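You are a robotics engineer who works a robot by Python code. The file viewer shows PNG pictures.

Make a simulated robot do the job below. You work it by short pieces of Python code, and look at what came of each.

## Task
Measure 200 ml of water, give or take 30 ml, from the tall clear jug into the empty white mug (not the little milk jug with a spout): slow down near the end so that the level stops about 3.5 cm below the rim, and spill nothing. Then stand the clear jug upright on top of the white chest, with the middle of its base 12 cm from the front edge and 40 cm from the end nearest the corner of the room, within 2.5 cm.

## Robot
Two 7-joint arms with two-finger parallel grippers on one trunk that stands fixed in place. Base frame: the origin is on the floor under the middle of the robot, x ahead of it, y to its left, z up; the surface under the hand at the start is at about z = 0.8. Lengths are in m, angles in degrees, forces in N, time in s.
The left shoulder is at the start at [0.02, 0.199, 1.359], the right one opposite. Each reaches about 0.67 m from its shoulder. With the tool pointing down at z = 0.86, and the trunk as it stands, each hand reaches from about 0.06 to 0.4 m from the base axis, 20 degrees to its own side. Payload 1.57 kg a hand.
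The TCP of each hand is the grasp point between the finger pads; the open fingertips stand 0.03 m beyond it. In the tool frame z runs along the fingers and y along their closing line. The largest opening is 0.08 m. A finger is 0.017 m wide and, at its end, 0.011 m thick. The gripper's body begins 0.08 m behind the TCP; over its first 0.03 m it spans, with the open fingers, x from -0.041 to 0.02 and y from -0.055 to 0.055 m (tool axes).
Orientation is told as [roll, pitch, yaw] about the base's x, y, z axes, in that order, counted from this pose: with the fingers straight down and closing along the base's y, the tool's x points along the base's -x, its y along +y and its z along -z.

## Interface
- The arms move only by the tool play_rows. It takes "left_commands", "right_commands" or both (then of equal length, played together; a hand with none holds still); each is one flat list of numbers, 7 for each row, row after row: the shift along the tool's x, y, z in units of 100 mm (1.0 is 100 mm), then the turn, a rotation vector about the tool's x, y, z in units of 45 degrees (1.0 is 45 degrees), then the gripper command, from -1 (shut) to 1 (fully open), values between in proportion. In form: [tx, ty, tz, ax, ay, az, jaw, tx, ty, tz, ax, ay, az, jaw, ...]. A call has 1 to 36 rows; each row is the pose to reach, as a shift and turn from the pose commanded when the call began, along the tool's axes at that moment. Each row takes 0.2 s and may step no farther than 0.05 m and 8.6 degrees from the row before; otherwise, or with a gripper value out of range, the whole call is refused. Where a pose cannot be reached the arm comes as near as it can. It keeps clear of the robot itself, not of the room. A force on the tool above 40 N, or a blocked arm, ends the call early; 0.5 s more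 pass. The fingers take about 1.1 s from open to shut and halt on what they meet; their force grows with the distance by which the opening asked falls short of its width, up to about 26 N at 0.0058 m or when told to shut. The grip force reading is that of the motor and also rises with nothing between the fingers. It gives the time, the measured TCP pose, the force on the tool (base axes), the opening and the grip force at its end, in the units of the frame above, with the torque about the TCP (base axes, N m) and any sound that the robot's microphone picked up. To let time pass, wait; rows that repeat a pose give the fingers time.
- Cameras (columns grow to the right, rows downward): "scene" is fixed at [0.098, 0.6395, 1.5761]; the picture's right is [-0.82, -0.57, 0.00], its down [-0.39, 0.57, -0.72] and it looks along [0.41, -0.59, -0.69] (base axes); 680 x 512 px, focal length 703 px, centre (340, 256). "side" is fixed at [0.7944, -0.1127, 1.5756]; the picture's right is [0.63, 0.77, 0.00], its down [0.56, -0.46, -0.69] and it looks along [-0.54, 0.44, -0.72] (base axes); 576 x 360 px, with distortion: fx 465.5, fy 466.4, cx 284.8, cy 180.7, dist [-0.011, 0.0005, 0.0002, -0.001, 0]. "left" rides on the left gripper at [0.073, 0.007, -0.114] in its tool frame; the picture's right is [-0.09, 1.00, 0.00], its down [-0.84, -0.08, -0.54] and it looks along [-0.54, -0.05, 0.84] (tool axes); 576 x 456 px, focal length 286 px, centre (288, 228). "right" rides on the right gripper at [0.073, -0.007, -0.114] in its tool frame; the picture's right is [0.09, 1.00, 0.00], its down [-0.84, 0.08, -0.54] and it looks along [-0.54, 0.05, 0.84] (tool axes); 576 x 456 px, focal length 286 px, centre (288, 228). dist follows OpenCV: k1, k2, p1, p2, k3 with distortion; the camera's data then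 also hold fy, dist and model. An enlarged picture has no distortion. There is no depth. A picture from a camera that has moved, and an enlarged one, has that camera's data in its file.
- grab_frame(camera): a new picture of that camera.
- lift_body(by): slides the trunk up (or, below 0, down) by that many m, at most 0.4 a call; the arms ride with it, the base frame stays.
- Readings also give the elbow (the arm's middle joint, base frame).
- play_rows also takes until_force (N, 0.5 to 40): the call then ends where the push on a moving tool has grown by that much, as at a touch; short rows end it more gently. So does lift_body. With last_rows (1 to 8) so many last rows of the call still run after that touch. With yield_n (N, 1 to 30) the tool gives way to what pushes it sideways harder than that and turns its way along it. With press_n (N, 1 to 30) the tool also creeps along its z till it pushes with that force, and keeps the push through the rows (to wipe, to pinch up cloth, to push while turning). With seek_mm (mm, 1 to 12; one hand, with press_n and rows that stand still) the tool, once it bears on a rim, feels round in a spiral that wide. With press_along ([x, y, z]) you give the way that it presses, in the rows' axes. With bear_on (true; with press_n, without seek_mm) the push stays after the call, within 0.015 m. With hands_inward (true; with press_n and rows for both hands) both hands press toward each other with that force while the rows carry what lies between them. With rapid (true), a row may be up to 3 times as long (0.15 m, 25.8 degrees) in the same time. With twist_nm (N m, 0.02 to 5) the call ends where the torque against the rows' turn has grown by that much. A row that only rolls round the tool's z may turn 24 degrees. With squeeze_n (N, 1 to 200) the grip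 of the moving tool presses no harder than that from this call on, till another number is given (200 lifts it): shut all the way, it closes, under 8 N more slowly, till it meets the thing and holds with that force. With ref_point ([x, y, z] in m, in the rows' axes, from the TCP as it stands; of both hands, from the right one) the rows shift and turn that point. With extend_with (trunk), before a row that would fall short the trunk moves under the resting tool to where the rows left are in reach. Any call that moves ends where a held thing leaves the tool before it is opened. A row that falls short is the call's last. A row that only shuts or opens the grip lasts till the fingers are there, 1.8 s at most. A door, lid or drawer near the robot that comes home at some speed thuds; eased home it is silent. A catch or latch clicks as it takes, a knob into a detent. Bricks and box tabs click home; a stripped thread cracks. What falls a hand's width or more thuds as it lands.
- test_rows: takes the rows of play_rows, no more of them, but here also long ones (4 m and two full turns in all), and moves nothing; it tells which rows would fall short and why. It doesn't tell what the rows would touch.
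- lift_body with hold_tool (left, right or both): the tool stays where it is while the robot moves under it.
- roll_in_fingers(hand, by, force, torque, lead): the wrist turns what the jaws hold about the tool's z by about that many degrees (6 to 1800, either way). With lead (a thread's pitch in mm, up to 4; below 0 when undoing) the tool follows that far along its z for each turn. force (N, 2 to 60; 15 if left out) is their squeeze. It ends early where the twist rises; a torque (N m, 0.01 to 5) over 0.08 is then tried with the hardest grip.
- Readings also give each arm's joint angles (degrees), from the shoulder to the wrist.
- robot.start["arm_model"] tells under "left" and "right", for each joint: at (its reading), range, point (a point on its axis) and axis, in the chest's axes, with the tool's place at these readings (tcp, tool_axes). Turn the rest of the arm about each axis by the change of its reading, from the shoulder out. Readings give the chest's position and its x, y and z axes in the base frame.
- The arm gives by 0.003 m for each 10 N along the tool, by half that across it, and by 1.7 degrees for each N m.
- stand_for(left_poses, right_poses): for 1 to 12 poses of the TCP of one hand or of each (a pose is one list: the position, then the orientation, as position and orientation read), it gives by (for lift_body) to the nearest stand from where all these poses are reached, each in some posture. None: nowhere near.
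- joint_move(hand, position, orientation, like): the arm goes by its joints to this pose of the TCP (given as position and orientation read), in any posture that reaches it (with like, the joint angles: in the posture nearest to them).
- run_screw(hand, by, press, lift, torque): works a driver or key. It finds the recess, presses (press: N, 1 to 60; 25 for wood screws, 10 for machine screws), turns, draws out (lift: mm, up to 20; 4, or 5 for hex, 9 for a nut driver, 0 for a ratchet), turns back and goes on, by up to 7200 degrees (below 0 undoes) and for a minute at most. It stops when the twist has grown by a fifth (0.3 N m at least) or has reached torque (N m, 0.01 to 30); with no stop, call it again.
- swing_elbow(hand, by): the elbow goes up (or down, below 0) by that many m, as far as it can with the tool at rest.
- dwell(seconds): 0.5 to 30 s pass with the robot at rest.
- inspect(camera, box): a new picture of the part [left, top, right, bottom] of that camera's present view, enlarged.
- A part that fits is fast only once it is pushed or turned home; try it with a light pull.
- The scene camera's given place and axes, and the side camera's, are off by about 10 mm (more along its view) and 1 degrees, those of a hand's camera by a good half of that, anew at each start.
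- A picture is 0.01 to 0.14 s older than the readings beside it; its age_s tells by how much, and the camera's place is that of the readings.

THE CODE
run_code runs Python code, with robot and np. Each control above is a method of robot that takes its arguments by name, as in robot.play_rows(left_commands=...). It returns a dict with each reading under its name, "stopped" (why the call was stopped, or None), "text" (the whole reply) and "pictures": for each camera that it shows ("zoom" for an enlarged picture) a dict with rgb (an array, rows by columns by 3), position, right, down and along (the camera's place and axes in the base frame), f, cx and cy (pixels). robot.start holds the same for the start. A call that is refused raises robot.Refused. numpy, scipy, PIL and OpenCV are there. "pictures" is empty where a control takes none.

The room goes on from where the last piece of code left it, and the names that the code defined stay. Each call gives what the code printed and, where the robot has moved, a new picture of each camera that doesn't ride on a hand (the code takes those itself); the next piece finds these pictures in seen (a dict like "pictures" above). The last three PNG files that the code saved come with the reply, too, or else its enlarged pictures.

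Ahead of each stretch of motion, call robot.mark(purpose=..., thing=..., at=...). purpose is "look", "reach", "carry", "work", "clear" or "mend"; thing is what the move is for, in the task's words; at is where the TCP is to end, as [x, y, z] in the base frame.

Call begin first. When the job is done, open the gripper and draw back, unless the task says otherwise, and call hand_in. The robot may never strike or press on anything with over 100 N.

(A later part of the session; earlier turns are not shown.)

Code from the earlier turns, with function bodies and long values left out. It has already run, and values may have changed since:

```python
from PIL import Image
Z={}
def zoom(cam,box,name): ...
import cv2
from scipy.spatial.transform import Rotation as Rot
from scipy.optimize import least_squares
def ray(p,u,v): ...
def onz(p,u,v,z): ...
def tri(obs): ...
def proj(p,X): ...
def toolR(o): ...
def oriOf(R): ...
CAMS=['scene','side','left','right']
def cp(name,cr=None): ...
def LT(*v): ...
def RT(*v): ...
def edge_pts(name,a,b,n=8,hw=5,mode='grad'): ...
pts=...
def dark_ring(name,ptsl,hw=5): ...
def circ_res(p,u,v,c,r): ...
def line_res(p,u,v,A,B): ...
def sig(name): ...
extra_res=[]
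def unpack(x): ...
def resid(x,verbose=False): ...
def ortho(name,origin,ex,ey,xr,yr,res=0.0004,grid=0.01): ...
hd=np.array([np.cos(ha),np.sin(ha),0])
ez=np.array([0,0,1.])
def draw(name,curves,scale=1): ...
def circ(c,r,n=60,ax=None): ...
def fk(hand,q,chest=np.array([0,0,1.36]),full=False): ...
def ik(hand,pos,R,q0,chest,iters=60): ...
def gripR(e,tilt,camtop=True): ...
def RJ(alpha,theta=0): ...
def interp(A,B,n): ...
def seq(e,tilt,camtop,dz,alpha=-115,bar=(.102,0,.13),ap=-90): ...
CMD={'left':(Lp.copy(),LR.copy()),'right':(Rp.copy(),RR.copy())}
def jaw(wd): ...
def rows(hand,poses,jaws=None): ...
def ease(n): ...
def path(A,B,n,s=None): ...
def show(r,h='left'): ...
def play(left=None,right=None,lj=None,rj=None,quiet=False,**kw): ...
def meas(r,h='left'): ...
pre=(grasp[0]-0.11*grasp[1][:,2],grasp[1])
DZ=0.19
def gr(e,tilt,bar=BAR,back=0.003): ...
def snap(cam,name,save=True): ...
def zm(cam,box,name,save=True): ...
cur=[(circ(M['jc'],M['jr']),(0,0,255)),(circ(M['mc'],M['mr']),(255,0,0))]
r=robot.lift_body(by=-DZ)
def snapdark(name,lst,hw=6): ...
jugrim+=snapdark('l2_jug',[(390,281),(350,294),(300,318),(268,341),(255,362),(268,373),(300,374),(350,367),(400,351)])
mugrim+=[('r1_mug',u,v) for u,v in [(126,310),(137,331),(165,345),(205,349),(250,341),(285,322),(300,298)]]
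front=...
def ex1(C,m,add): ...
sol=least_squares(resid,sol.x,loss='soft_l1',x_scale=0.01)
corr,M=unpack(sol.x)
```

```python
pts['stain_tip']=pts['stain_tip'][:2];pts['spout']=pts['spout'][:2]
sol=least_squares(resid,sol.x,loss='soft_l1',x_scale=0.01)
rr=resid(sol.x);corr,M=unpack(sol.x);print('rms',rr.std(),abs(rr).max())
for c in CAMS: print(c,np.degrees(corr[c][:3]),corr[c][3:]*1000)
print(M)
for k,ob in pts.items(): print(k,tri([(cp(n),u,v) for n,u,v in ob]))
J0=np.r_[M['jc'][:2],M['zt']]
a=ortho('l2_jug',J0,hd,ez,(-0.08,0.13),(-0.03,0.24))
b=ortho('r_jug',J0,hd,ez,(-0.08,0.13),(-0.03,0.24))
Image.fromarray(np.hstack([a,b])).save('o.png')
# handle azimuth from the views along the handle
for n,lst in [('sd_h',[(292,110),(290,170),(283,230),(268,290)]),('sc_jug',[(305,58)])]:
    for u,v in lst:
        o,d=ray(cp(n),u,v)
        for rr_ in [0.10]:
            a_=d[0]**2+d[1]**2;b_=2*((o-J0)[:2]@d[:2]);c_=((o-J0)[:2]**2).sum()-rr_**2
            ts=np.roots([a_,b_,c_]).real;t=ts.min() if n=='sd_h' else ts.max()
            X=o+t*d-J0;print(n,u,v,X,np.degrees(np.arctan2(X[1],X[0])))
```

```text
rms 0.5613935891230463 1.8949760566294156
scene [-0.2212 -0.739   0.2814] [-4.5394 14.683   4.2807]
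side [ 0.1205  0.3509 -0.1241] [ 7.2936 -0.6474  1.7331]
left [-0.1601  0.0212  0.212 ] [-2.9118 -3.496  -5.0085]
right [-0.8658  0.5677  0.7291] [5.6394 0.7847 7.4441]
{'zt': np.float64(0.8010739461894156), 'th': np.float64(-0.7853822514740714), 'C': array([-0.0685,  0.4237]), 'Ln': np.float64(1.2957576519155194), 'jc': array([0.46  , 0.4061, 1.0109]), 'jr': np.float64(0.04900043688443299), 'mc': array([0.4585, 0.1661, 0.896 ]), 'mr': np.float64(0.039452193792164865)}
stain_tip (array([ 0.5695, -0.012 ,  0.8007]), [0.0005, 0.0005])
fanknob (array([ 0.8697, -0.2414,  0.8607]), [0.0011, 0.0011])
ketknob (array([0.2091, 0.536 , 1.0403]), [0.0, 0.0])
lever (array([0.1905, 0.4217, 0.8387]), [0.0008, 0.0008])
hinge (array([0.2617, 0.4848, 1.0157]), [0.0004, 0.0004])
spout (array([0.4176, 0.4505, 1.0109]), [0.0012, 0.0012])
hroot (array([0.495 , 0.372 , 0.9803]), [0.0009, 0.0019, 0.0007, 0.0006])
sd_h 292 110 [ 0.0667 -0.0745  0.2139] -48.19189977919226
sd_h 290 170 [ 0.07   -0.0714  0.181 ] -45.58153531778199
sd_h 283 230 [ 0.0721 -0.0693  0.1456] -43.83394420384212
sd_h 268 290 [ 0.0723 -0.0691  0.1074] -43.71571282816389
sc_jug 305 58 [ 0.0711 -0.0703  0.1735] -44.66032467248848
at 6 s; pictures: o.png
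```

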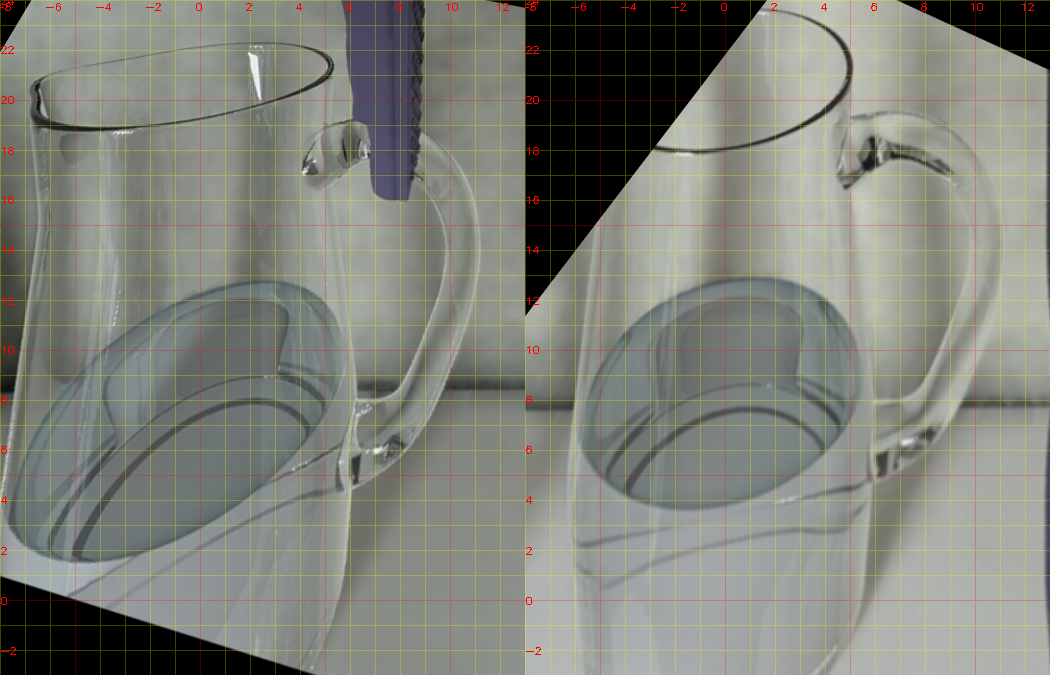

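```python
wat=[('l2_jug',u,v) for u,v in [(173,150),(182,175),(205,189),(235,193),(280,183),(330,153),(368,108),(384,62),(375,25),(340,14),(290,23),(240,48),(195,92)]]\
 +[('r_jug',u,v) for u,v in [(307,220),(322,252),(360,265),(410,256),(460,224),(492,172),(478,135),(440,124),(390,136),(340,168)]]
def fitc(obs,x0):
    C={n:cp(n) for n in set(o[0] for o in obs)}
    s=least_squares(lambda x:[circ_res(C[n],u,v,x[:3],x[3]) for n,u,v in obs],x0,x_scale=0.01)
    return s.x,s.fun.std()
print('water',fitc(wat,[.46,.406,.885,.055]))
AL0=-45.0
G=gripR(56,8,False);BAR=np.array([0.103,0,0.126]);gp=BAR-0.003*G[:,2]
grasp=(J0+RJ(AL0)@gp,RJ(AL0)@G)
print(grasp[0],oriOf(grasp[1]))
n=12;s=ease(n)
ps=[]
rv=Rot.from_matrix(grasp[1]@CMD['left'][1].T).as_rotvec()
pre2=grasp[0]-0.11*grasp[1][:,2];off=CMD['left'][0]-pre2;print(off)
for t in s:
    k=min(1,t/0.3)
    ps.append((pre2+(grasp[0]-pre2)*t+off*(1-k),Rot.from_rotvec(rv*k).as_matrix()@CMD['left'][1]))
print(robot.test_rows(left_commands=rows('left',ps))['text'])
def fingers(pose,wd):
    p,R=pose;out=[]
    for sg in(-1,1):
        for y in(wd/2,wd/2+.011):
            for x in(-.0085,.0085):
                out.append(p+np.c_[np.full(12,x),np.full(12,sg*y),np.linspace(-.02,.03,12)]@R.T)
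    return np.vstack(out)
Image.fromarray(draw('l2_h',[(fingers(grasp,.036),(255,0,0)),(J0+RJ(AL0)@BAR,(0,0,255))])).save('o.png')
```

```text
water (array([0.4611, 0.4073, 0.8866, 0.0543]), np.float64(1.5687662261797768))
[0.5319 0.3319 0.9295] [  9.6215 -33.6247  39.6372]
[-0.0016  0.0018 -0.0037]
every row is in reach
at 6 s; pictures: scene, side, o.png
```

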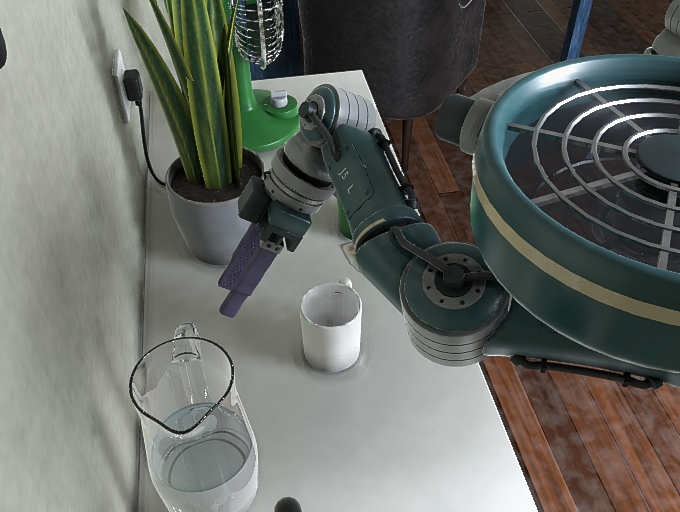

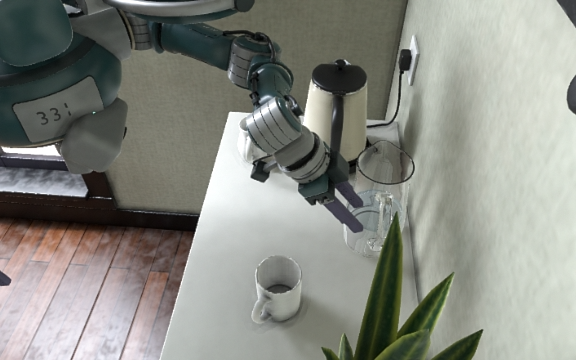

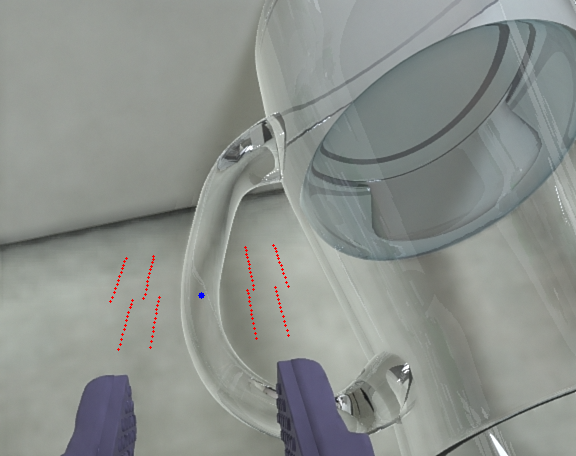

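```python
robot.mark(purpose='reach',thing='tall clear jug',at=[float(v) for v in grasp[0]])
r=play(left=ps,until_force=4)
snap('left','l3');zm('side',[320,150,430,270],'sd3');zm('scene',[120,230,300,440],'sc3')
print(meas(r)[0]-grasp[0])
```

```text
t 11.3 stopped None chest [0.0017, -0.0007, 1.1731]
  {'position': [0.5316, 0.3315, 0.9297], 'orientation': [9.7, -33.5, 39.8], 'contact_force': [-0.1, 0.5, -1.2], 'moment': [-0.02, 0.0, 0.0], 'width': 0.0359, 'grasp_force': 0.0, 'joint angles': [75.7, 20.3, -71.3, 35.7, 37.7, -76.5, 61.5], 'elbow': [0.2465, 0.2572, 1.1207], "joints allow a turn about the tool's z of": [240.0, -120.0]}
[-0.0003 -0.0004  0.0002]
at 11 s; pictures: scene, side, l3.png, sd3.png, sc3.png
```

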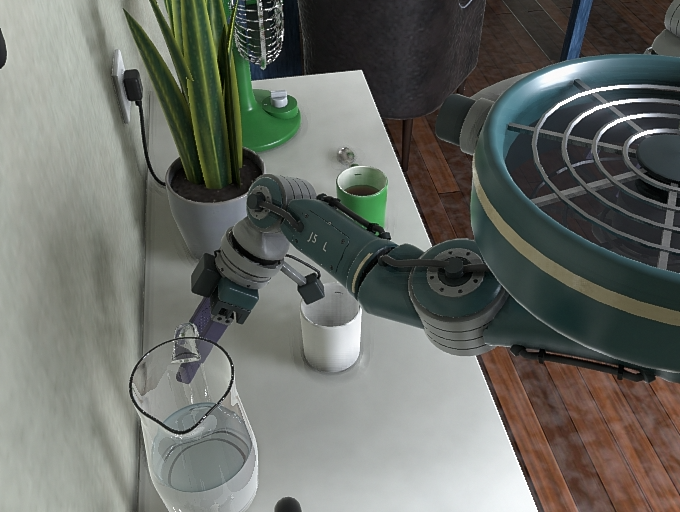

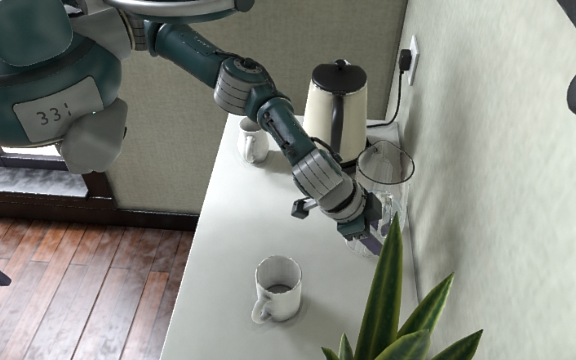

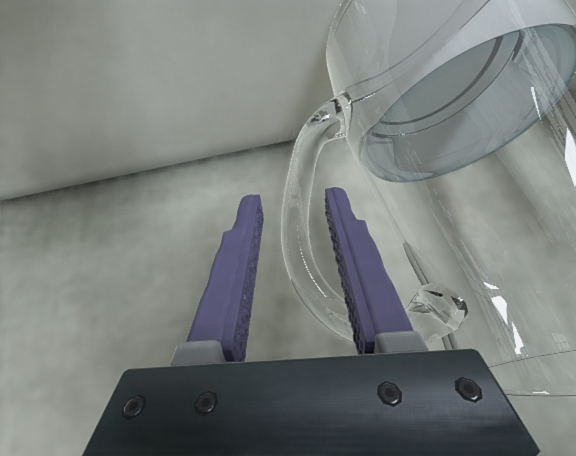

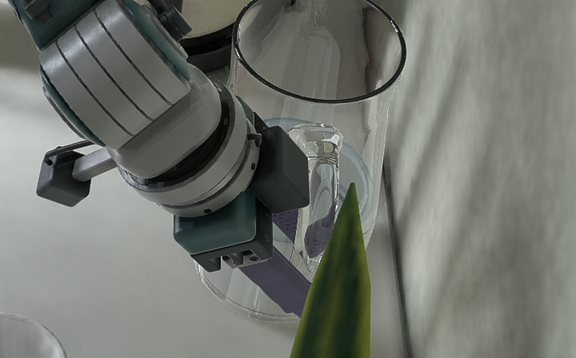

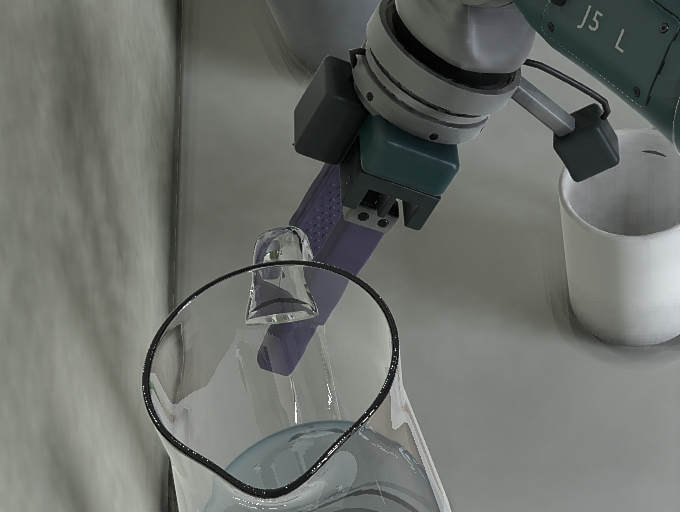

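```python
zm('left',[215,90,455,340],'l3_h',False)
a=ortho('l3_h',J0,RJ(AL0)[:,0],ez,(0.03,0.15),(0.04,0.2),res=0.00025)
Image.fromarray(a).save('o.png')
pm=meas(r);print(RJ(AL0).T@(pm[0]+0.003*pm[1][:,2]-J0))
```

```text
[ 0.103  -0.0005  0.1262]
at 11 s; pictures: o.png
```

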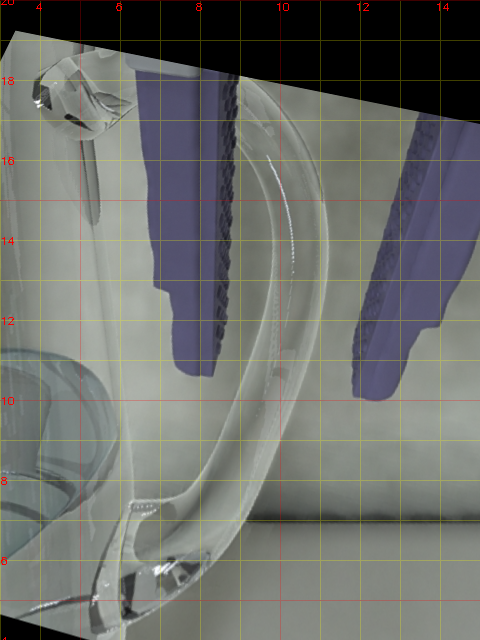

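```python
robot.mark(purpose='reach',thing='tall clear jug',at=[float(v) for v in grasp[0]])
r=play(left=[grasp]*4,lj=[-0.45,-0.7,-1,-1])
snap('left','l4')
rg=r
```

```text
t 13.1 stopped None chest [0.0015, -0.0004, 1.1731]
  {'position': [0.5312, 0.3314, 0.9314], 'orientation': [9.8, -33.6, 39.4], 'contact_force': [-1.5, 1.8, 0.2], 'mean force': [-1.08, 0.94, 0.33], 'moment': [0.25, 0.14, 0.15], 'width': 0.0177, 'grasp_force': 26.4, 'joint angles': [75.5, 20.9, -71.4, 37.0, 37.6, -77.1, 61.7], 'elbow': [0.2459, 0.2627, 1.1257], "joints allow a turn about the tool's z of": [240.0, -120.0]}
at 13 s; pictures: scene, side, l4.png
```

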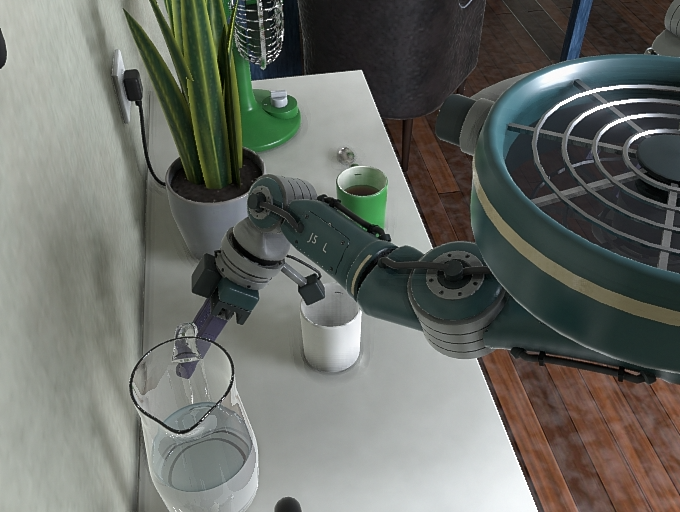

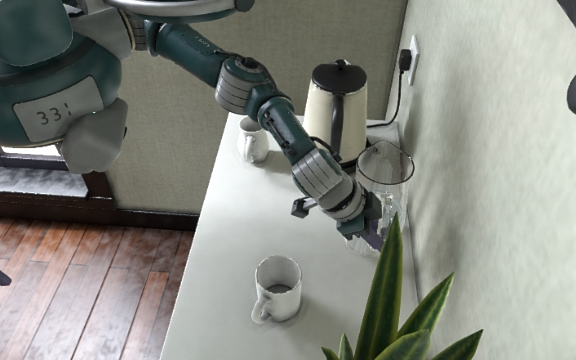

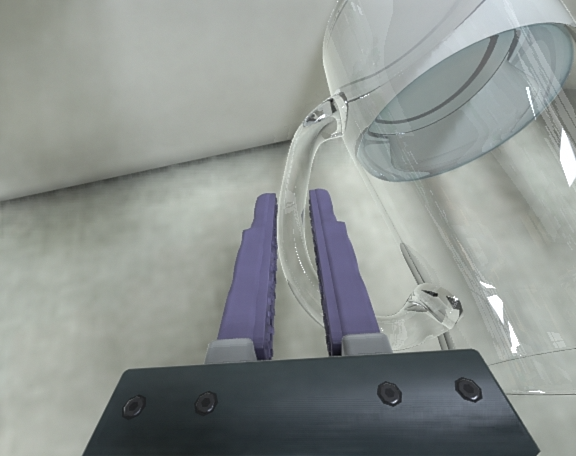

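```python
def rotabout(axis,deg): return Rot.from_rotvec(np.array(axis)*np.radians(deg)).as_matrix()
hn0=RJ(AL0)[:,1]
up=(grasp[0]+[0,0,0.022],rotabout(hn0,4)@grasp[1])
robot.mark(purpose='carry',thing='tall clear jug',at=[float(v) for v in up[0]])
ps=path(grasp,up,8)+[up]*3
print(robot.test_rows(left_commands=rows('left',ps))['text'])
r=play(left=ps);r5=r
snap('left','l5');zm('side',[320,120,440,270],'sd5');zm('scene',[100,290,300,512],'sc5')
```

```text
every row is in reach
t 16.1 stopped None chest [-0.0007, 0.001, 1.1714]
  {'position': [0.5335, 0.3299, 0.9523], 'orientation': [14.0, -33.5, 37.2], 'contact_force': [0.9, 0.0, -10.9], 'mean force': [0.18, 0.53, -13.13], 'moment': [-0.63, -0.8, 0.04], 'width': 0.0206, 'grasp_force': 25.5, 'joint angles': [79.7, 15.6, -71.8, 27.8, 37.0, -78.3, 56.5], 'elbow': [0.257, 0.2369, 1.135], "joints allow a turn about the tool's z of": [230.0, -120.0]}
at 16 s; pictures: scene, side, l5.png, sd5.png, sc5.png
```

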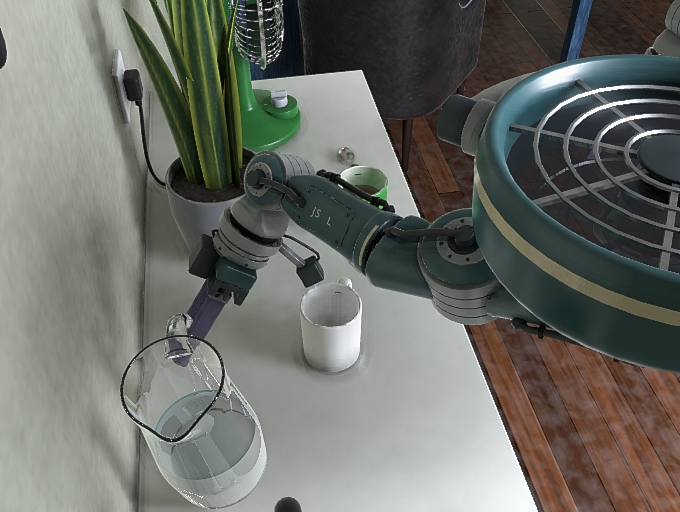

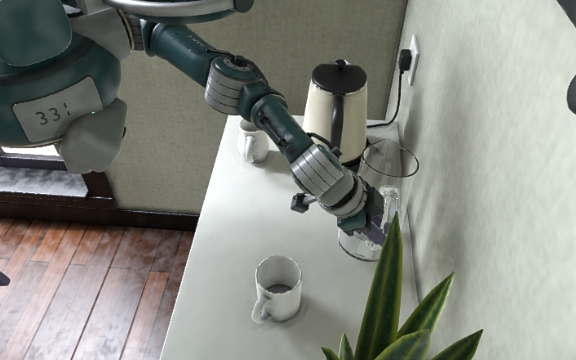

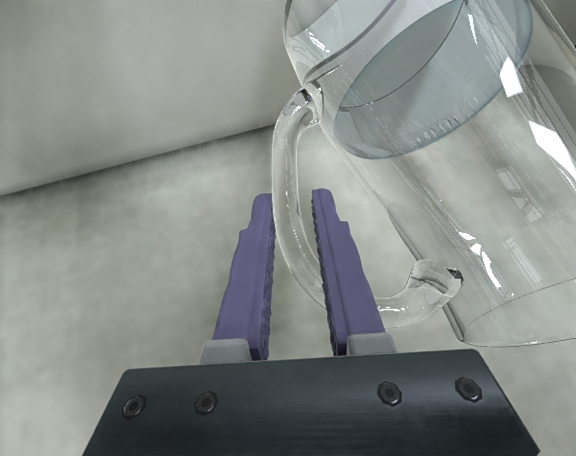

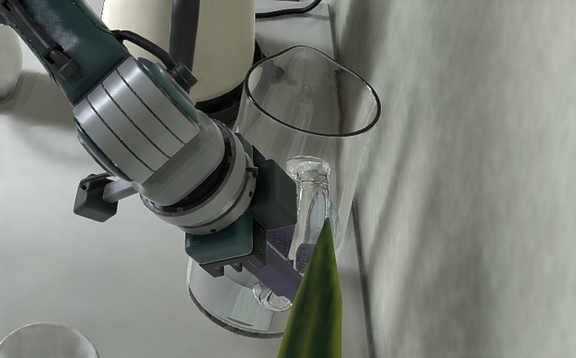

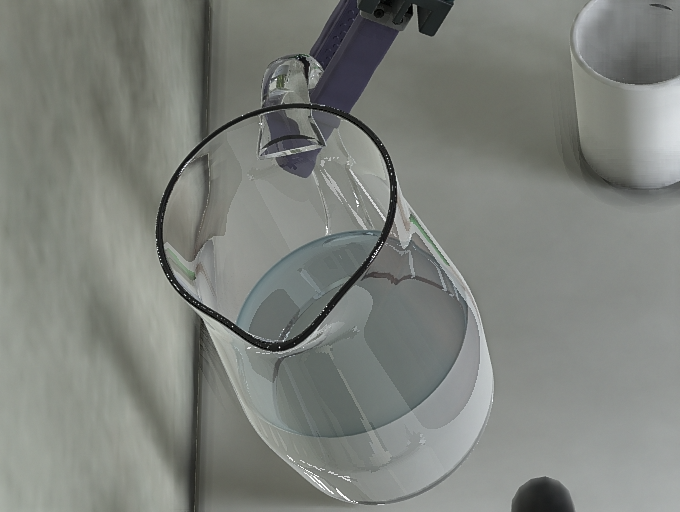

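```python
# rim shape from the first scene picture
lst=[(412,212),(402,232),(385,250),(365,270),(345,290),(328,307),(310,317),(292,320),(274,317),(255,305),(235,291),(215,279),(195,265),(180,245),(173,222)]
rs=snapdark('sc_jug',lst)
zr=M['jc'][2]
loc=np.array([RJ(AL0).T@(onz(cp(n),u,v,zr)-J0) for n,u,v in rs])
print(np.c_[np.degrees(np.arctan2(loc[:,1],-loc[:,0])),np.hypot(loc[:,0],loc[:,1])*1000].round(1).T)
```

```text
[[-65.1 -54.  -42.5 -29.6 -18.2 -10.4  -3.8   2.4   9.   17.4  28.   39.5  52.4  66.5  80.4]
 [ 49.3  49.1  48.3  49.5  53.3  58.3  61.4  61.8  59.6  54.9  50.9  49.6  49.3  48.5  48.4]]
at 16 s; pictures: none, as the robot has not moved
```

```python
HJ=0.210
def rimr(phi): return 0.049+0.013*np.exp(-0.5*(np.degrees(phi)/13.0)**2)
ph=np.radians(np.linspace(-180,180,361))
RIM=np.c_[-rimr(ph)*np.cos(ph),rimr(ph)*np.sin(ph),np.full_like(ph,HJ)]
LIP=np.array([-0.062,0,HJ])
prof_z=np.array([0.0,0.002,0.006,0.015,0.03,0.06,0.085,0.12,0.15,0.18,0.195,0.21])
prof_r=np.array([0.050,0.0535,0.056,0.0575,0.0582,0.0582,0.0572,0.054,0.0505,0.0478,0.048,0.050])
HAND=np.array([(.055,.180),(.062,.184),(.072,.185),(.084,.181),(.095,.172),(.102,.159),(.105,.142),(.1035,.126),(.099,.105),(.092,.086),(.083,.07),(.072,.063),(.06,.061)])
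HAND=np.c_[HAND[:,0],0*HAND[:,0],HAND[:,1]]
def dist_poly(uv,pl):
    a=pl[:-1];d=pl[1:]-a;t=np.clip(((uv-a)*d).sum(1)/np.maximum((d*d).sum(1),1e-12),0,1);q=a+t[:,None]*d
    k=np.argmin(((q-uv)**2).sum(1));return np.cross(d[k]/max(1e-9,np.linalg.norm(d[k])),uv-q[k])
def jugcurves(pose,rings=(0.006,)):
    o,R=pose
    c=[(o+RIM[::5]@R.T,(255,0,0)),(o+HAND@R.T,(255,0,255))]
    for z in rings: c.append((o+circ([0,0,z],np.interp(z,prof_z,prof_r))@R.T,(0,200,0)))
    return c
from scipy.spatial import ConvexHull
BASEPTS=np.vstack([circ([0,0,z],r_,90) for z,r_ in zip(prof_z[:7],prof_r[:7])])
def fitjug(rimobs,baseobs,pose0,ptobs=(),prior=None):
    C={n:cp(n) for n in set(o[0] for o in list(rimobs)+list(baseobs)+list(ptobs))}
    def mk(x): return pose0[0]+x[:3],Rot.from_rotvec(x[3:]).as_matrix()@pose0[1]
    def f(x):
        o,R=mk(x);pl={n:proj(C[n],o+RIM@R.T) for n in set(q[0] for q in rimobs)};hl={}
        for n in set(q[0] for q in baseobs):
            uv=proj(C[n],o+BASEPTS@R.T);h=ConvexHull(uv).vertices;hl[n]=uv[np.r_[h,h[0]]]
        res=[dist_poly(np.array([u,v]),pl[n])/sig(n) for n,u,v in rimobs]+[dist_poly(np.array([u,v]),hl[n])/sig(n)/1.5 for n,u,v in baseobs]
        for n,u,v,X in ptobs: res+=list((proj(C[n],o+R@np.array(X))[0]-[u,v])/sig(n)/1.5)
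        if prior is not None: res+=list(prior(o,R))
        return res
    s=least_squares(f,np.zeros(6),x_scale=[.01]*3+[.1]*3,loss='soft_l1',diff_step=None)
    return mk(s.x),s.fun
def descr(pose):
    o,R=pose;a=Rot.from_matrix(R).as_euler('ZYX',degrees=True)
    low=(o+BASEPTS@R.T)[:,2].min()-M['zt']
    print(f'base {o} alpha {a[0]:.1f} tilt {-a[1]:.1f} side {a[2]:.1f} lip {o+R@LIP} lowest {low:.4f}')
ro=snapdark('sc5',[(160,240),(168,190),(195,145),(240,115),(290,104),(340,113),(378,145),(394,195),(383,243),(350,285),(315,325),(280,347),(245,336),(205,309),(172,280)])\
  +snapdark('sd5',[(245,80),(252,100),(275,120),(305,132),(340,135),(368,127),(380,108),(370,85),(345,66),(320,50),(297,45),(275,54),(253,66)])
bo=[('sc5',u,v) for u,v in [(320,493),(360,503),(410,497),(455,471),(483,432),(493,390)]]+[('sd5',u,v) for u,v in [(188,285),(197,308),(225,328),(255,337),(280,336)]]
pose5,fr=fitjug(ro,bo,(J0+[0,0,.01],RJ(AL0,8)));descr(pose5);print(np.round(fr,1))
def rel(r,pose):
    p,R=meas(r);o,Rj=pose
    return Rj.T@(p-o),Rj.T@R
gp5,G5=rel(r5,pose5);print(gp5,gp,np.degrees(Rot.from_matrix(G@G5.T).as_rotvec()))
Image.fromarray(np.hstack([draw('sc5',jugcurves(pose5)),np.pad(draw('l5',jugcurves(pose5)),((0,56),(0,0),(0,0)))])).save('o.png')
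```

```text
base [0.467  0.3817 0.8091] alpha -44.5 tilt 7.7 side -5.7 lip [0.4177 0.4592 1.0078] lowest -0.0003
[ 1.6  1.   0.4  0.1  0.4  0.1  0.9  0.6  1.1  0.7  0.  -0.   0.  -0.2  1.8 -0.3  0.4 -0.1 -0.2  0.5 -0.1  0.2 -0.3  3.  -0.2 -0.4 -0.2  0.1 -0.4  0.8  0.6
 -0.2  0.   0.5  0.8 -0.4  0.3  0.4  0.4]
[ 0.1022 -0.0033  0.131 ] [ 0.1033 -0.0017  0.1285] [ -5.9186 -11.37    -0.0273]
at 16 s; pictures: o.png
```

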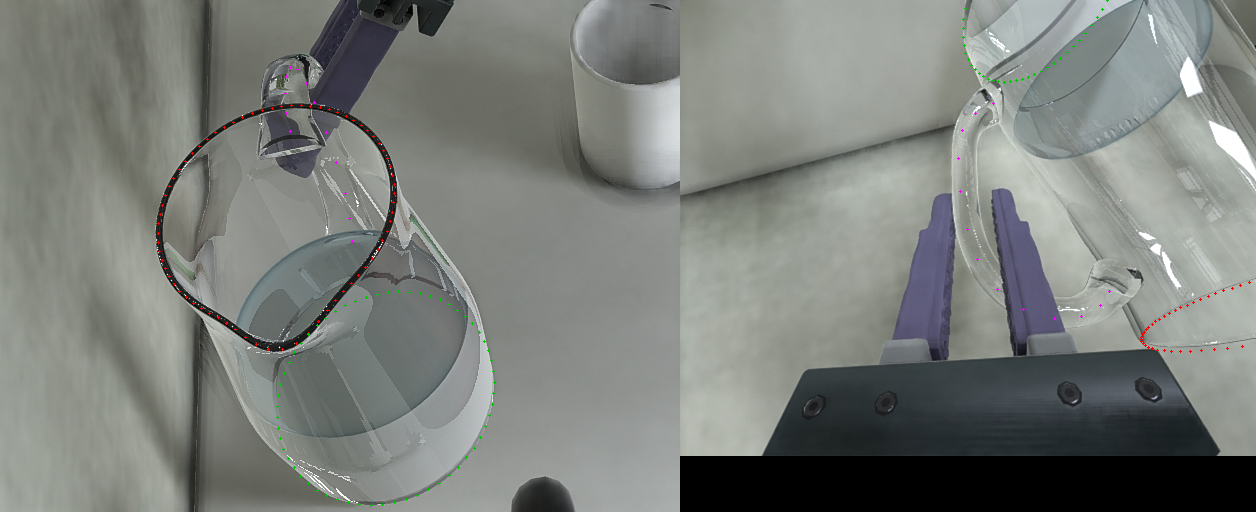

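```python
r=robot.dwell(seconds=2);show(r);r6=r
snap('left','l6');zm('side',[320,120,440,270],'sd6',False);zm('scene',[100,290,300,512],'sc6')
d=cv2.absdiff(Z['l6']['rgb'],Z['l5']['rgb']);Image.fromarray(np.clip(d.astype(int)*3,0,255).astype(np.uint8)).save('o.png')
```

```text
t 18.1 stopped None chest [-0.0004, 0.0007, 1.1714]
  {'position': [0.5336, 0.3294, 0.952], 'orientation': [14.2, -33.3, 37.1], 'contact_force': [0.1, -0.8, -11.5], 'mean force': [0.52, -0.1, -11.74], 'moment': [-0.57, -0.8, 0.02], 'width': 0.0204, 'grasp_force': 25.6, 'joint angles': [79.7, 15.2, -71.8, 27.1, 36.9, -78.2, 56.3], 'elbow': [0.255, 0.2373, 1.1377]}
at 18 s; pictures: scene, side, l6.png, sc6.png, o.png
```

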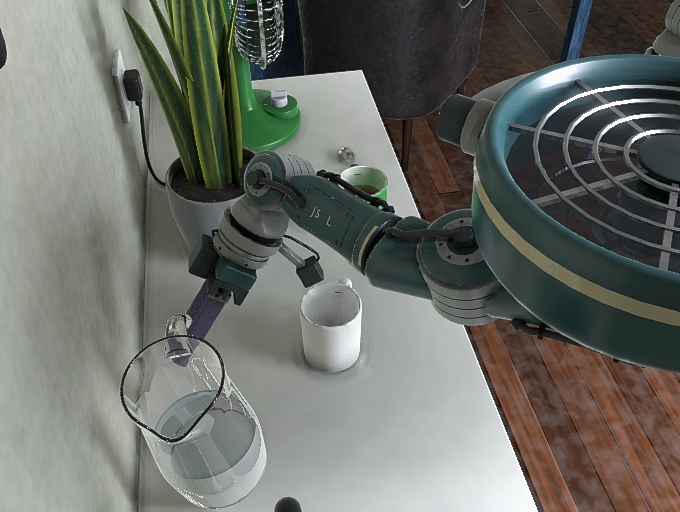

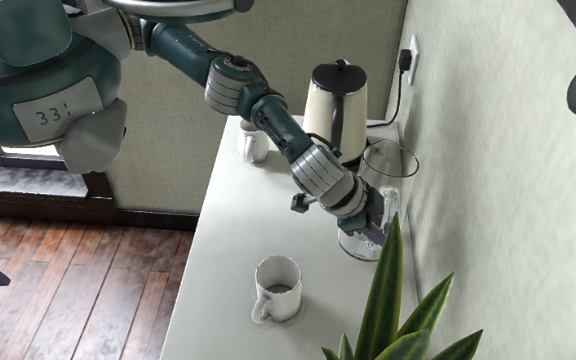

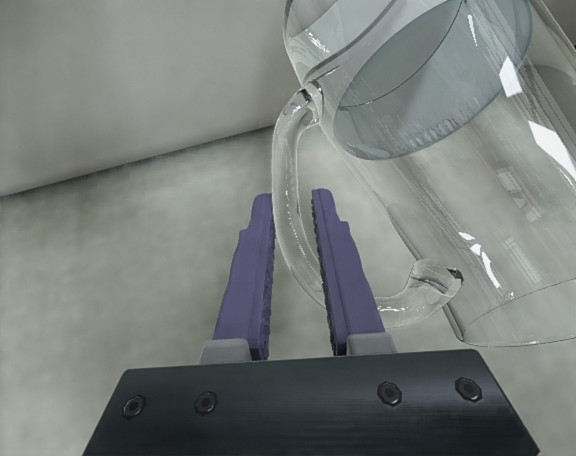

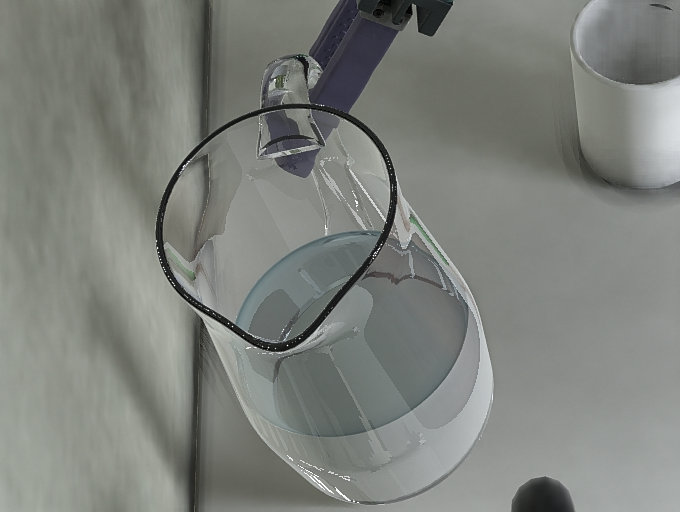

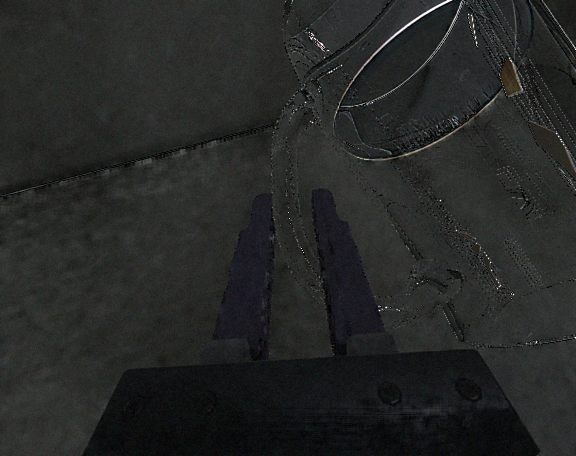

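```python
up2=(up[0]+[0,0,0.028]-0.015*hn0,up[1])
robot.mark(purpose='carry',thing='tall clear jug',at=[float(v) for v in up2[0]])
ps=path(up,up2,9)+[up2]*5
print(robot.test_rows(left_commands=rows('left',ps))['text'])
r=play(left=ps);r7=r
snap('left','l7');zm('side',[320,110,440,260],'sd7');zm('scene',[100,290,300,512],'sc7')
```

```text
every row is in reach
t 21.8 stopped None chest [-0.0007, 0.0005, 1.1714]
  {'position': [0.5223, 0.3208, 0.9792], 'orientation': [14.1, -33.1, 37.3], 'contact_force': [0.0, -0.8, -15.3], 'mean force': [-0.16, -0.12, -15.68], 'moment': [-0.8, -0.87, -0.01], 'width': 0.0244, 'grasp_force': 26.1, 'joint angles': [80.4, 21.9, -70.6, 43.9, 37.3, -88.7, 60.3], 'elbow': [0.2503, 0.2648, 1.1414], "joints allow a turn about the tool's z of": [240.0, -120.0]}
at 22 s; pictures: scene, side, l7.png, sd7.png, sc7.png
```

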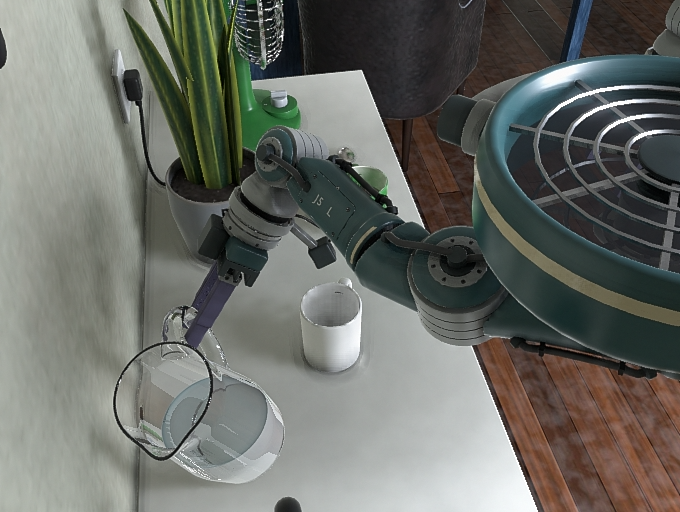

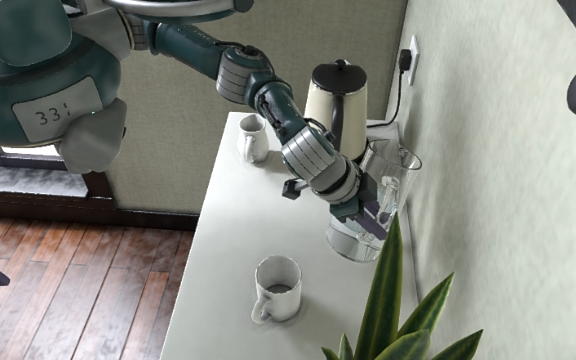

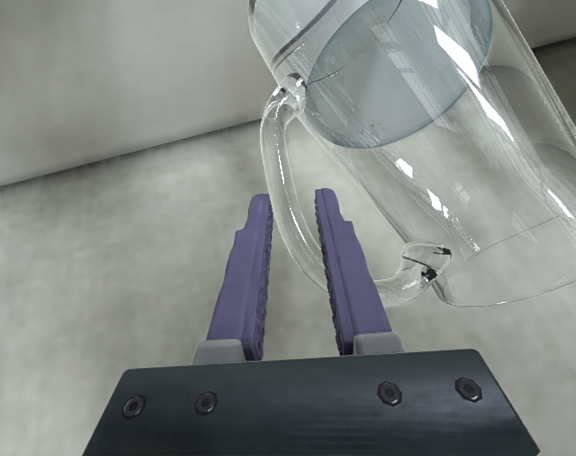

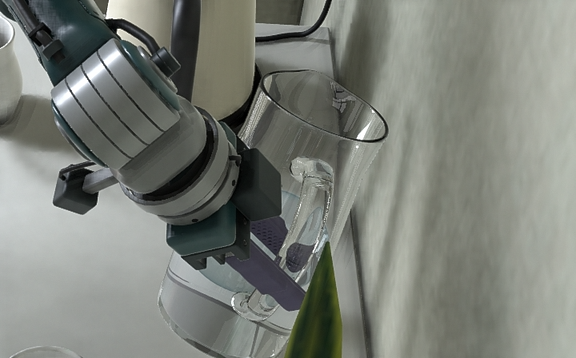

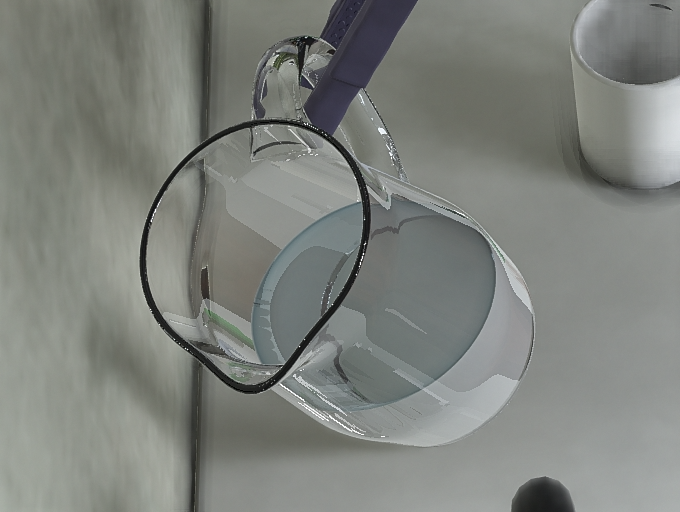

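```python
ro=snapdark('sc7',[(143,265),(153,205),(185,157),(230,128),(275,121),(320,133),(352,165),(366,215),(356,270),(325,315),(290,360),(256,390),(228,380),(195,354),(160,318)])\
  +snapdark('sd7',[(261,85),(275,104),(305,124),(340,137),(370,141),(386,133),(378,114),(355,96),(330,79),(305,70),(275,72)])
bo=[('sc7',u,v) for u,v in [(385,443),(430,446),(475,428),(512,392),(532,350),(534,315)]]+[('sd7',u,v) for u,v in [(158,300),(166,322),(190,342),(225,357)]]
pose7,fr=fitjug(ro,bo,pose5);descr(pose7);print(np.round(fr,1))
gp7,G7=rel(r7,pose7);print(gp7,gp,np.degrees(Rot.from_matrix(G@G7.T).as_rotvec()))
pt,Rt=meas(r7)
print('handle in tool frame');print(((pose7[0]+HAND@pose7[1].T)-pt)@Rt*1000)
Image.fromarray(np.hstack([draw('sc7',jugcurves(pose7)),np.pad(draw('l7',jugcurves(pose7)),((0,56),(0,0),(0,0)))])).save('o.png')
```

```text
base [0.4635 0.3467 0.8257] alpha -46.4 tilt 18.7 side -15.2 lip [0.4181 0.4743 0.9978] lowest 0.0044
[ 0.4  0.5  1.3  1.4  1.3  1.3  0.4 -0.2  1.1  0.6  1.   0.6  0.3  0.7  0.8 -5.1  0.3  0.4  3.  -0.9  0.2 -0.2 -2.2  3.  -0.1  0.4  0.  -0.1  0.9  0.8 -0.2
  0.  -0.1 -0.2  1.   2. ]
[ 0.1054 -0.0093  0.1284] [ 0.1033 -0.0017  0.1285] [-15.1361 -22.1454  -4.5173]
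handle in tool frame
[[-28.6656  66.8555   0.7686]
 [-33.2584  62.7558  -4.4371]
 [-36.5699  54.624   -9.3266]
 [-36.9594  42.3562 -12.3844]
 [-33.6401  28.5368 -12.3057]
 [-26.5147  16.2327  -8.326 ]
 [-15.5833   5.4439  -0.4453]
 [ -4.1611  -0.9858   8.8522]
 [ 11.4942  -7.2442  22.156 ]
 [ 26.4265 -10.3838  35.4666]
 [ 39.8153 -10.3527  48.0259]
 [ 47.5249  -4.2552  56.5923]
 [ 52.0501   5.1169  62.892 ]]
at 22 s; pictures: o.png
```

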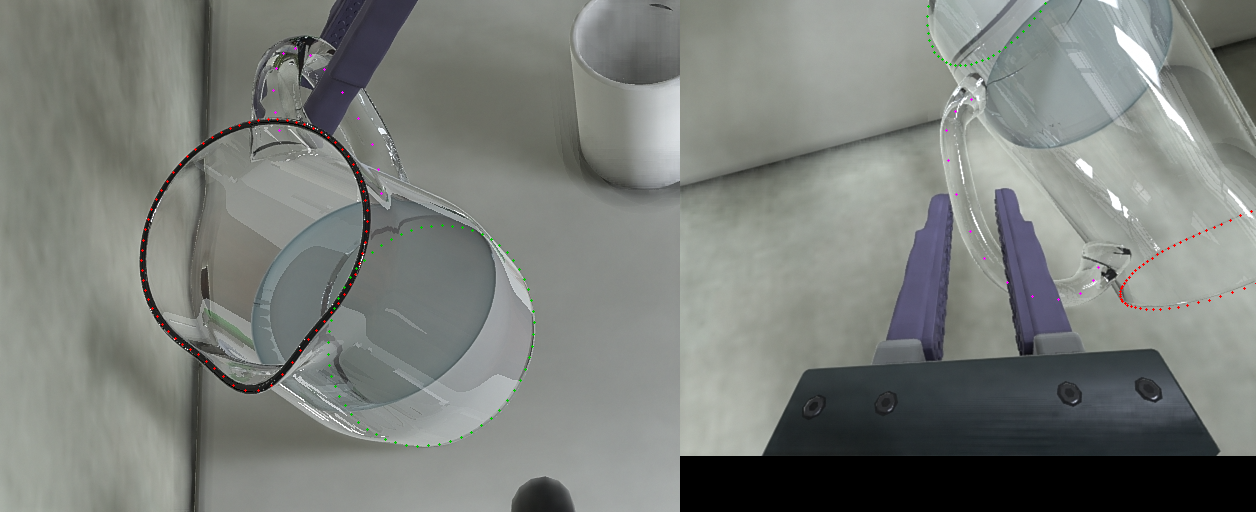

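```python
h_=0.0015
xs=np.arange(-.066,.066,h_);zs=np.arange(0.008,HJ,h_)+h_/2
XX,YY,ZZ=np.meshgrid(xs,xs,zs,indexing='ij')
rin=np.interp(ZZ,prof_z,prof_r)-0.0029+0.013*np.exp(-0.5*(np.degrees(np.arctan2(YY,-XX))/13)**2)*np.clip((ZZ-0.16)/0.05,0,1)**1.5
ins=np.hypot(XX,YY)<rin;VP=np.c_[XX[ins],YY[ins],ZZ[ins]];dv=h_**3*1e6
V0=(VP[:,2]<0.0855).sum()*dv;print('V0',V0)
for th in range(56,76,2):
    upv=RJ(0,th)[2];hh=VP@upv;l=np.array([-0.0605,0,HJ])@upv;w_=hh<l
    com=VP[w_].mean(0)
    print(th,round(V0-w_.sum()*dv),round(V0-(hh<l+0.004).sum()*dv),com)
def handof(pose,gpv,Gv): return (pose[0]+pose[1]@gpv,pose[1]@Gv)
def RJ3(a,t,s=0): return Rot.from_euler('ZYX',[a,-t,s],degrees=True).as_matrix()
def bylip(l,R): return (np.array(l)-R@LIP,R)
def bytcp(p,R,gpv): return (np.array(p)-R@gpv,R)
AP=-112;hdp=RJ(AP)[:,0];MC=M['mc'].copy()
def simq(K,q,ch):
    for (n0,A),(n1,B) in zip(K[:-1],K[1:]):
        worst=0;j6=0
        for p_,R_ in interp(A,B,15):
            q,er,pj=ik('left',p_,R_,q,ch);worst=max(worst,er);j6=min(j6,q[5])
        print(f'{n1:6s}',q.round(0),f'err {worst:.4f} j6 {j6:.0f}','tcp',B[0].round(3),'elb',pj[3].round(3),'wr',pj[5].round(3))
    return q
q7=np.array(r7['left_joint angles']);H7=meas(r7)
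for dz in [0,0.13]:
    print('trunk',dz)
    K=[('now',(H7[0]+[0,0,dz],H7[1])),('a',handof(bytcp([.50,.29,1.14],RJ3(-50,36,-8),gp7),gp7,G7)),
       ('b',handof(bytcp([.43,.10,1.14],RJ3(-95,40,-2),gp7),gp7,G7)),
       ('t48',handof(bylip(MC+0.012*hdp+[0,0,.085],RJ3(AP,48)),gp7,G7)),
       ('t68',handof(bylip(MC+0.012*hdp+[0,0,.025],RJ3(AP,68)),gp7,G7)),
       ('t68r',handof(bylip(MC+0.012*hdp+[0,0,.025],RJ3(AP,68)),gp7,Rot.from_euler('y',-20,degrees=True).as_matrix()@G7))]
    simq(K,q7,np.array([0,0,1.1714+dz]))
```

```text
V0 738.8145
56 -259 -319 [-0.008   0.      0.0668]
58 -196 -259 [-0.0096  0.      0.065 ]
60 -124 -191 [-0.0116  0.      0.0633]
62 -45 -115 [-0.0141  0.      0.062 ]
64 37 -34 [-0.0169  0.      0.0608]
66 119 49 [-0.0198  0.      0.0597]
68 200 132 [-0.0228  0.      0.0586]
70 278 213 [-0.0259  0.      0.0576]
72 353 291 [-0.029   0.      0.0564]
74 424 365 [-0.0321  0.      0.0552]
trunk 0
a      [  92.   34.  -60.   75.   43. -106.   71.] err 0.0002 j6 -106 tcp [0.5  0.29 1.14] elb [0.231 0.312 1.192] wr [0.394 0.207 1.302]
b      [  85.   30.  -55.  112.   55. -104.   73.] err 0.0000 j6 -108 tcp [0.43 0.1  1.14] elb [0.238 0.3   1.169] wr [0.284 0.119 1.29 ]
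t48    [ 69.  25. -63. 125.  44. -90.  80.] err 0.0002 j6 -103 tcp [ 0.381 -0.002  1.051] elb [0.236 0.279 1.103] wr [0.249 0.077 1.195]
t68    [ 57.  39. -51. 124.  55. -69.  75.] err 0.0002 j6 -88 tcp [0.393 0.03  1.046] elb [0.195 0.335 1.078] wr [0.28  0.153 1.173]
t68r   [ 46.  44. -44. 120.  68. -52.  72.] err 0.0001 j6 -67 tcp [0.393 0.03  1.046] elb [0.167 0.351 1.057] wr [0.294 0.189 1.141]
trunk 0.13
a      [ 74.  39. -64.  85.  37. -94.  82.] err 0.0002 j6 -94 tcp [0.5  0.29 1.14] elb [0.216 0.331 1.256] wr [0.394 0.207 1.302]
b      [ 68.  37. -68. 120.  37. -88.  80.] err 0.0000 j6 -94 tcp [0.43 0.1  1.14] elb [0.215 0.323 1.234] wr [0.284 0.119 1.29 ]
t48    [ 54.  29. -78. 119.  21. -71.  82.] err 0.0002 j6 -88 tcp [ 0.381 -0.002  1.051] elb [0.202 0.293 1.175] wr [0.249 0.077 1.195]
t68    [ 49.  43. -72. 114.  36. -42.  80.] err 0.0002 j6 -69 tcp [0.393 0.03  1.046] elb [0.169 0.345 1.182] wr [0.28  0.153 1.173]
t68r   [ 50.  48. -77. 106.  60. -18.  70.] err 0.0002 j6 -41 tcp [0.393 0.03  1.046] elb [0.16  0.359 1.19 ] wr [0.294 0.189 1.141]
at 22 s; pictures: none, as the robot has not moved
```

```python
print('cmd-meas',CMD['left'][0]-H7[0],np.degrees(Rot.from_matrix(CMD['left'][1]@H7[1].T).as_rotvec()))
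A1=handof(bytcp([.505,.30,1.035],RJ3(-48,36,-10),gp7),gp7,G7)
ps=path(CMD['left'],A1,15)+[A1]*3
for p_,R_ in ps[::3]:
    Rj=R_@G7.T;descr((p_-Rj@gp7,Rj))
t=robot.test_rows(left_commands=rows('left',ps))['text'];print(t)
if t.startswith('every'):
    robot.mark(purpose='carry',thing='tall clear jug',at=[float(v) for v in A1[0]])
    r=play(left=ps);r8=r
    snap('left','l8',False)
    def pred(r,gpv,Gv):
        p,R=meas(r);Rj=R@Gv.T;return (p-Rj@gpv,Rj)
    pp8=pred(r,gp7,G7);descr(pp8)
    Image.fromarray(draw('l8',jugcurves(pp8))).save('o.png')
    zm('scene',[100,270,320,490],'sc8',False);Image.fromarray(draw('sc8',jugcurves(pp8))).save('o2.png')
```

```text
cmd-meas [-0.001   0.0005  0.0003] [ 0.2231  0.0943 -0.1298]
base [0.4626 0.3474 0.8266] alpha -46.6 tilt 18.7 side -15.1 lip [0.4172 0.4748 0.9989] lowest 0.0054
base [0.4664 0.3399 0.8323] alpha -46.7 tilt 21.4 side -14.4 lip [0.4137 0.4716 0.9991] lowest 0.0096
base [0.4736 0.326  0.8436] alpha -47.0 tilt 26.3 side -13.0 lip [0.4082 0.4652 0.9995] lowest 0.0182
base [0.4817 0.3111 0.8571] alpha -47.4 tilt 31.6 side -11.4 lip [0.4036 0.4576 0.9999] lowest 0.0283
base [0.4874 0.3008 0.8672] alpha -47.9 tilt 35.2 side -10.3 lip [0.4012 0.4519 1.0002] lowest 0.0359
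base [0.4886 0.2987 0.8694] alpha -48.0 tilt 36.0 side -10.0 lip [0.4008 0.4507 1.0003] lowest 0.0376
every row is in reach
t 26.2 stopped None chest [-0.0012, -0.0006, 1.1696]
  {'position': [0.5039, 0.2987, 1.0356], 'orientation': [-6.9, -37.3, 50.3], 'contact_force': [0.5, -0.4, -16.6], 'mean force': [-0.01, 0.17, -15.71], 'moment': [-0.56, -0.63, 0.0], 'width': 0.022, 'grasp_force': 25.9, 'joint angles': [80.8, 38.7, -66.8, 79.5, 42.5, -94.3, 79.0], 'elbow': [0.2211, 0.3294, 1.1456], "joints allow a turn about the tool's z of": [180.0, -160.0]}
base [0.4866 0.2975 0.8701] alpha -47.9 tilt 35.8 side -10.3 lip [0.3996 0.4495 1.0015] lowest 0.0384
at 26 s; pictures: scene, side, o.png, o2.png
```

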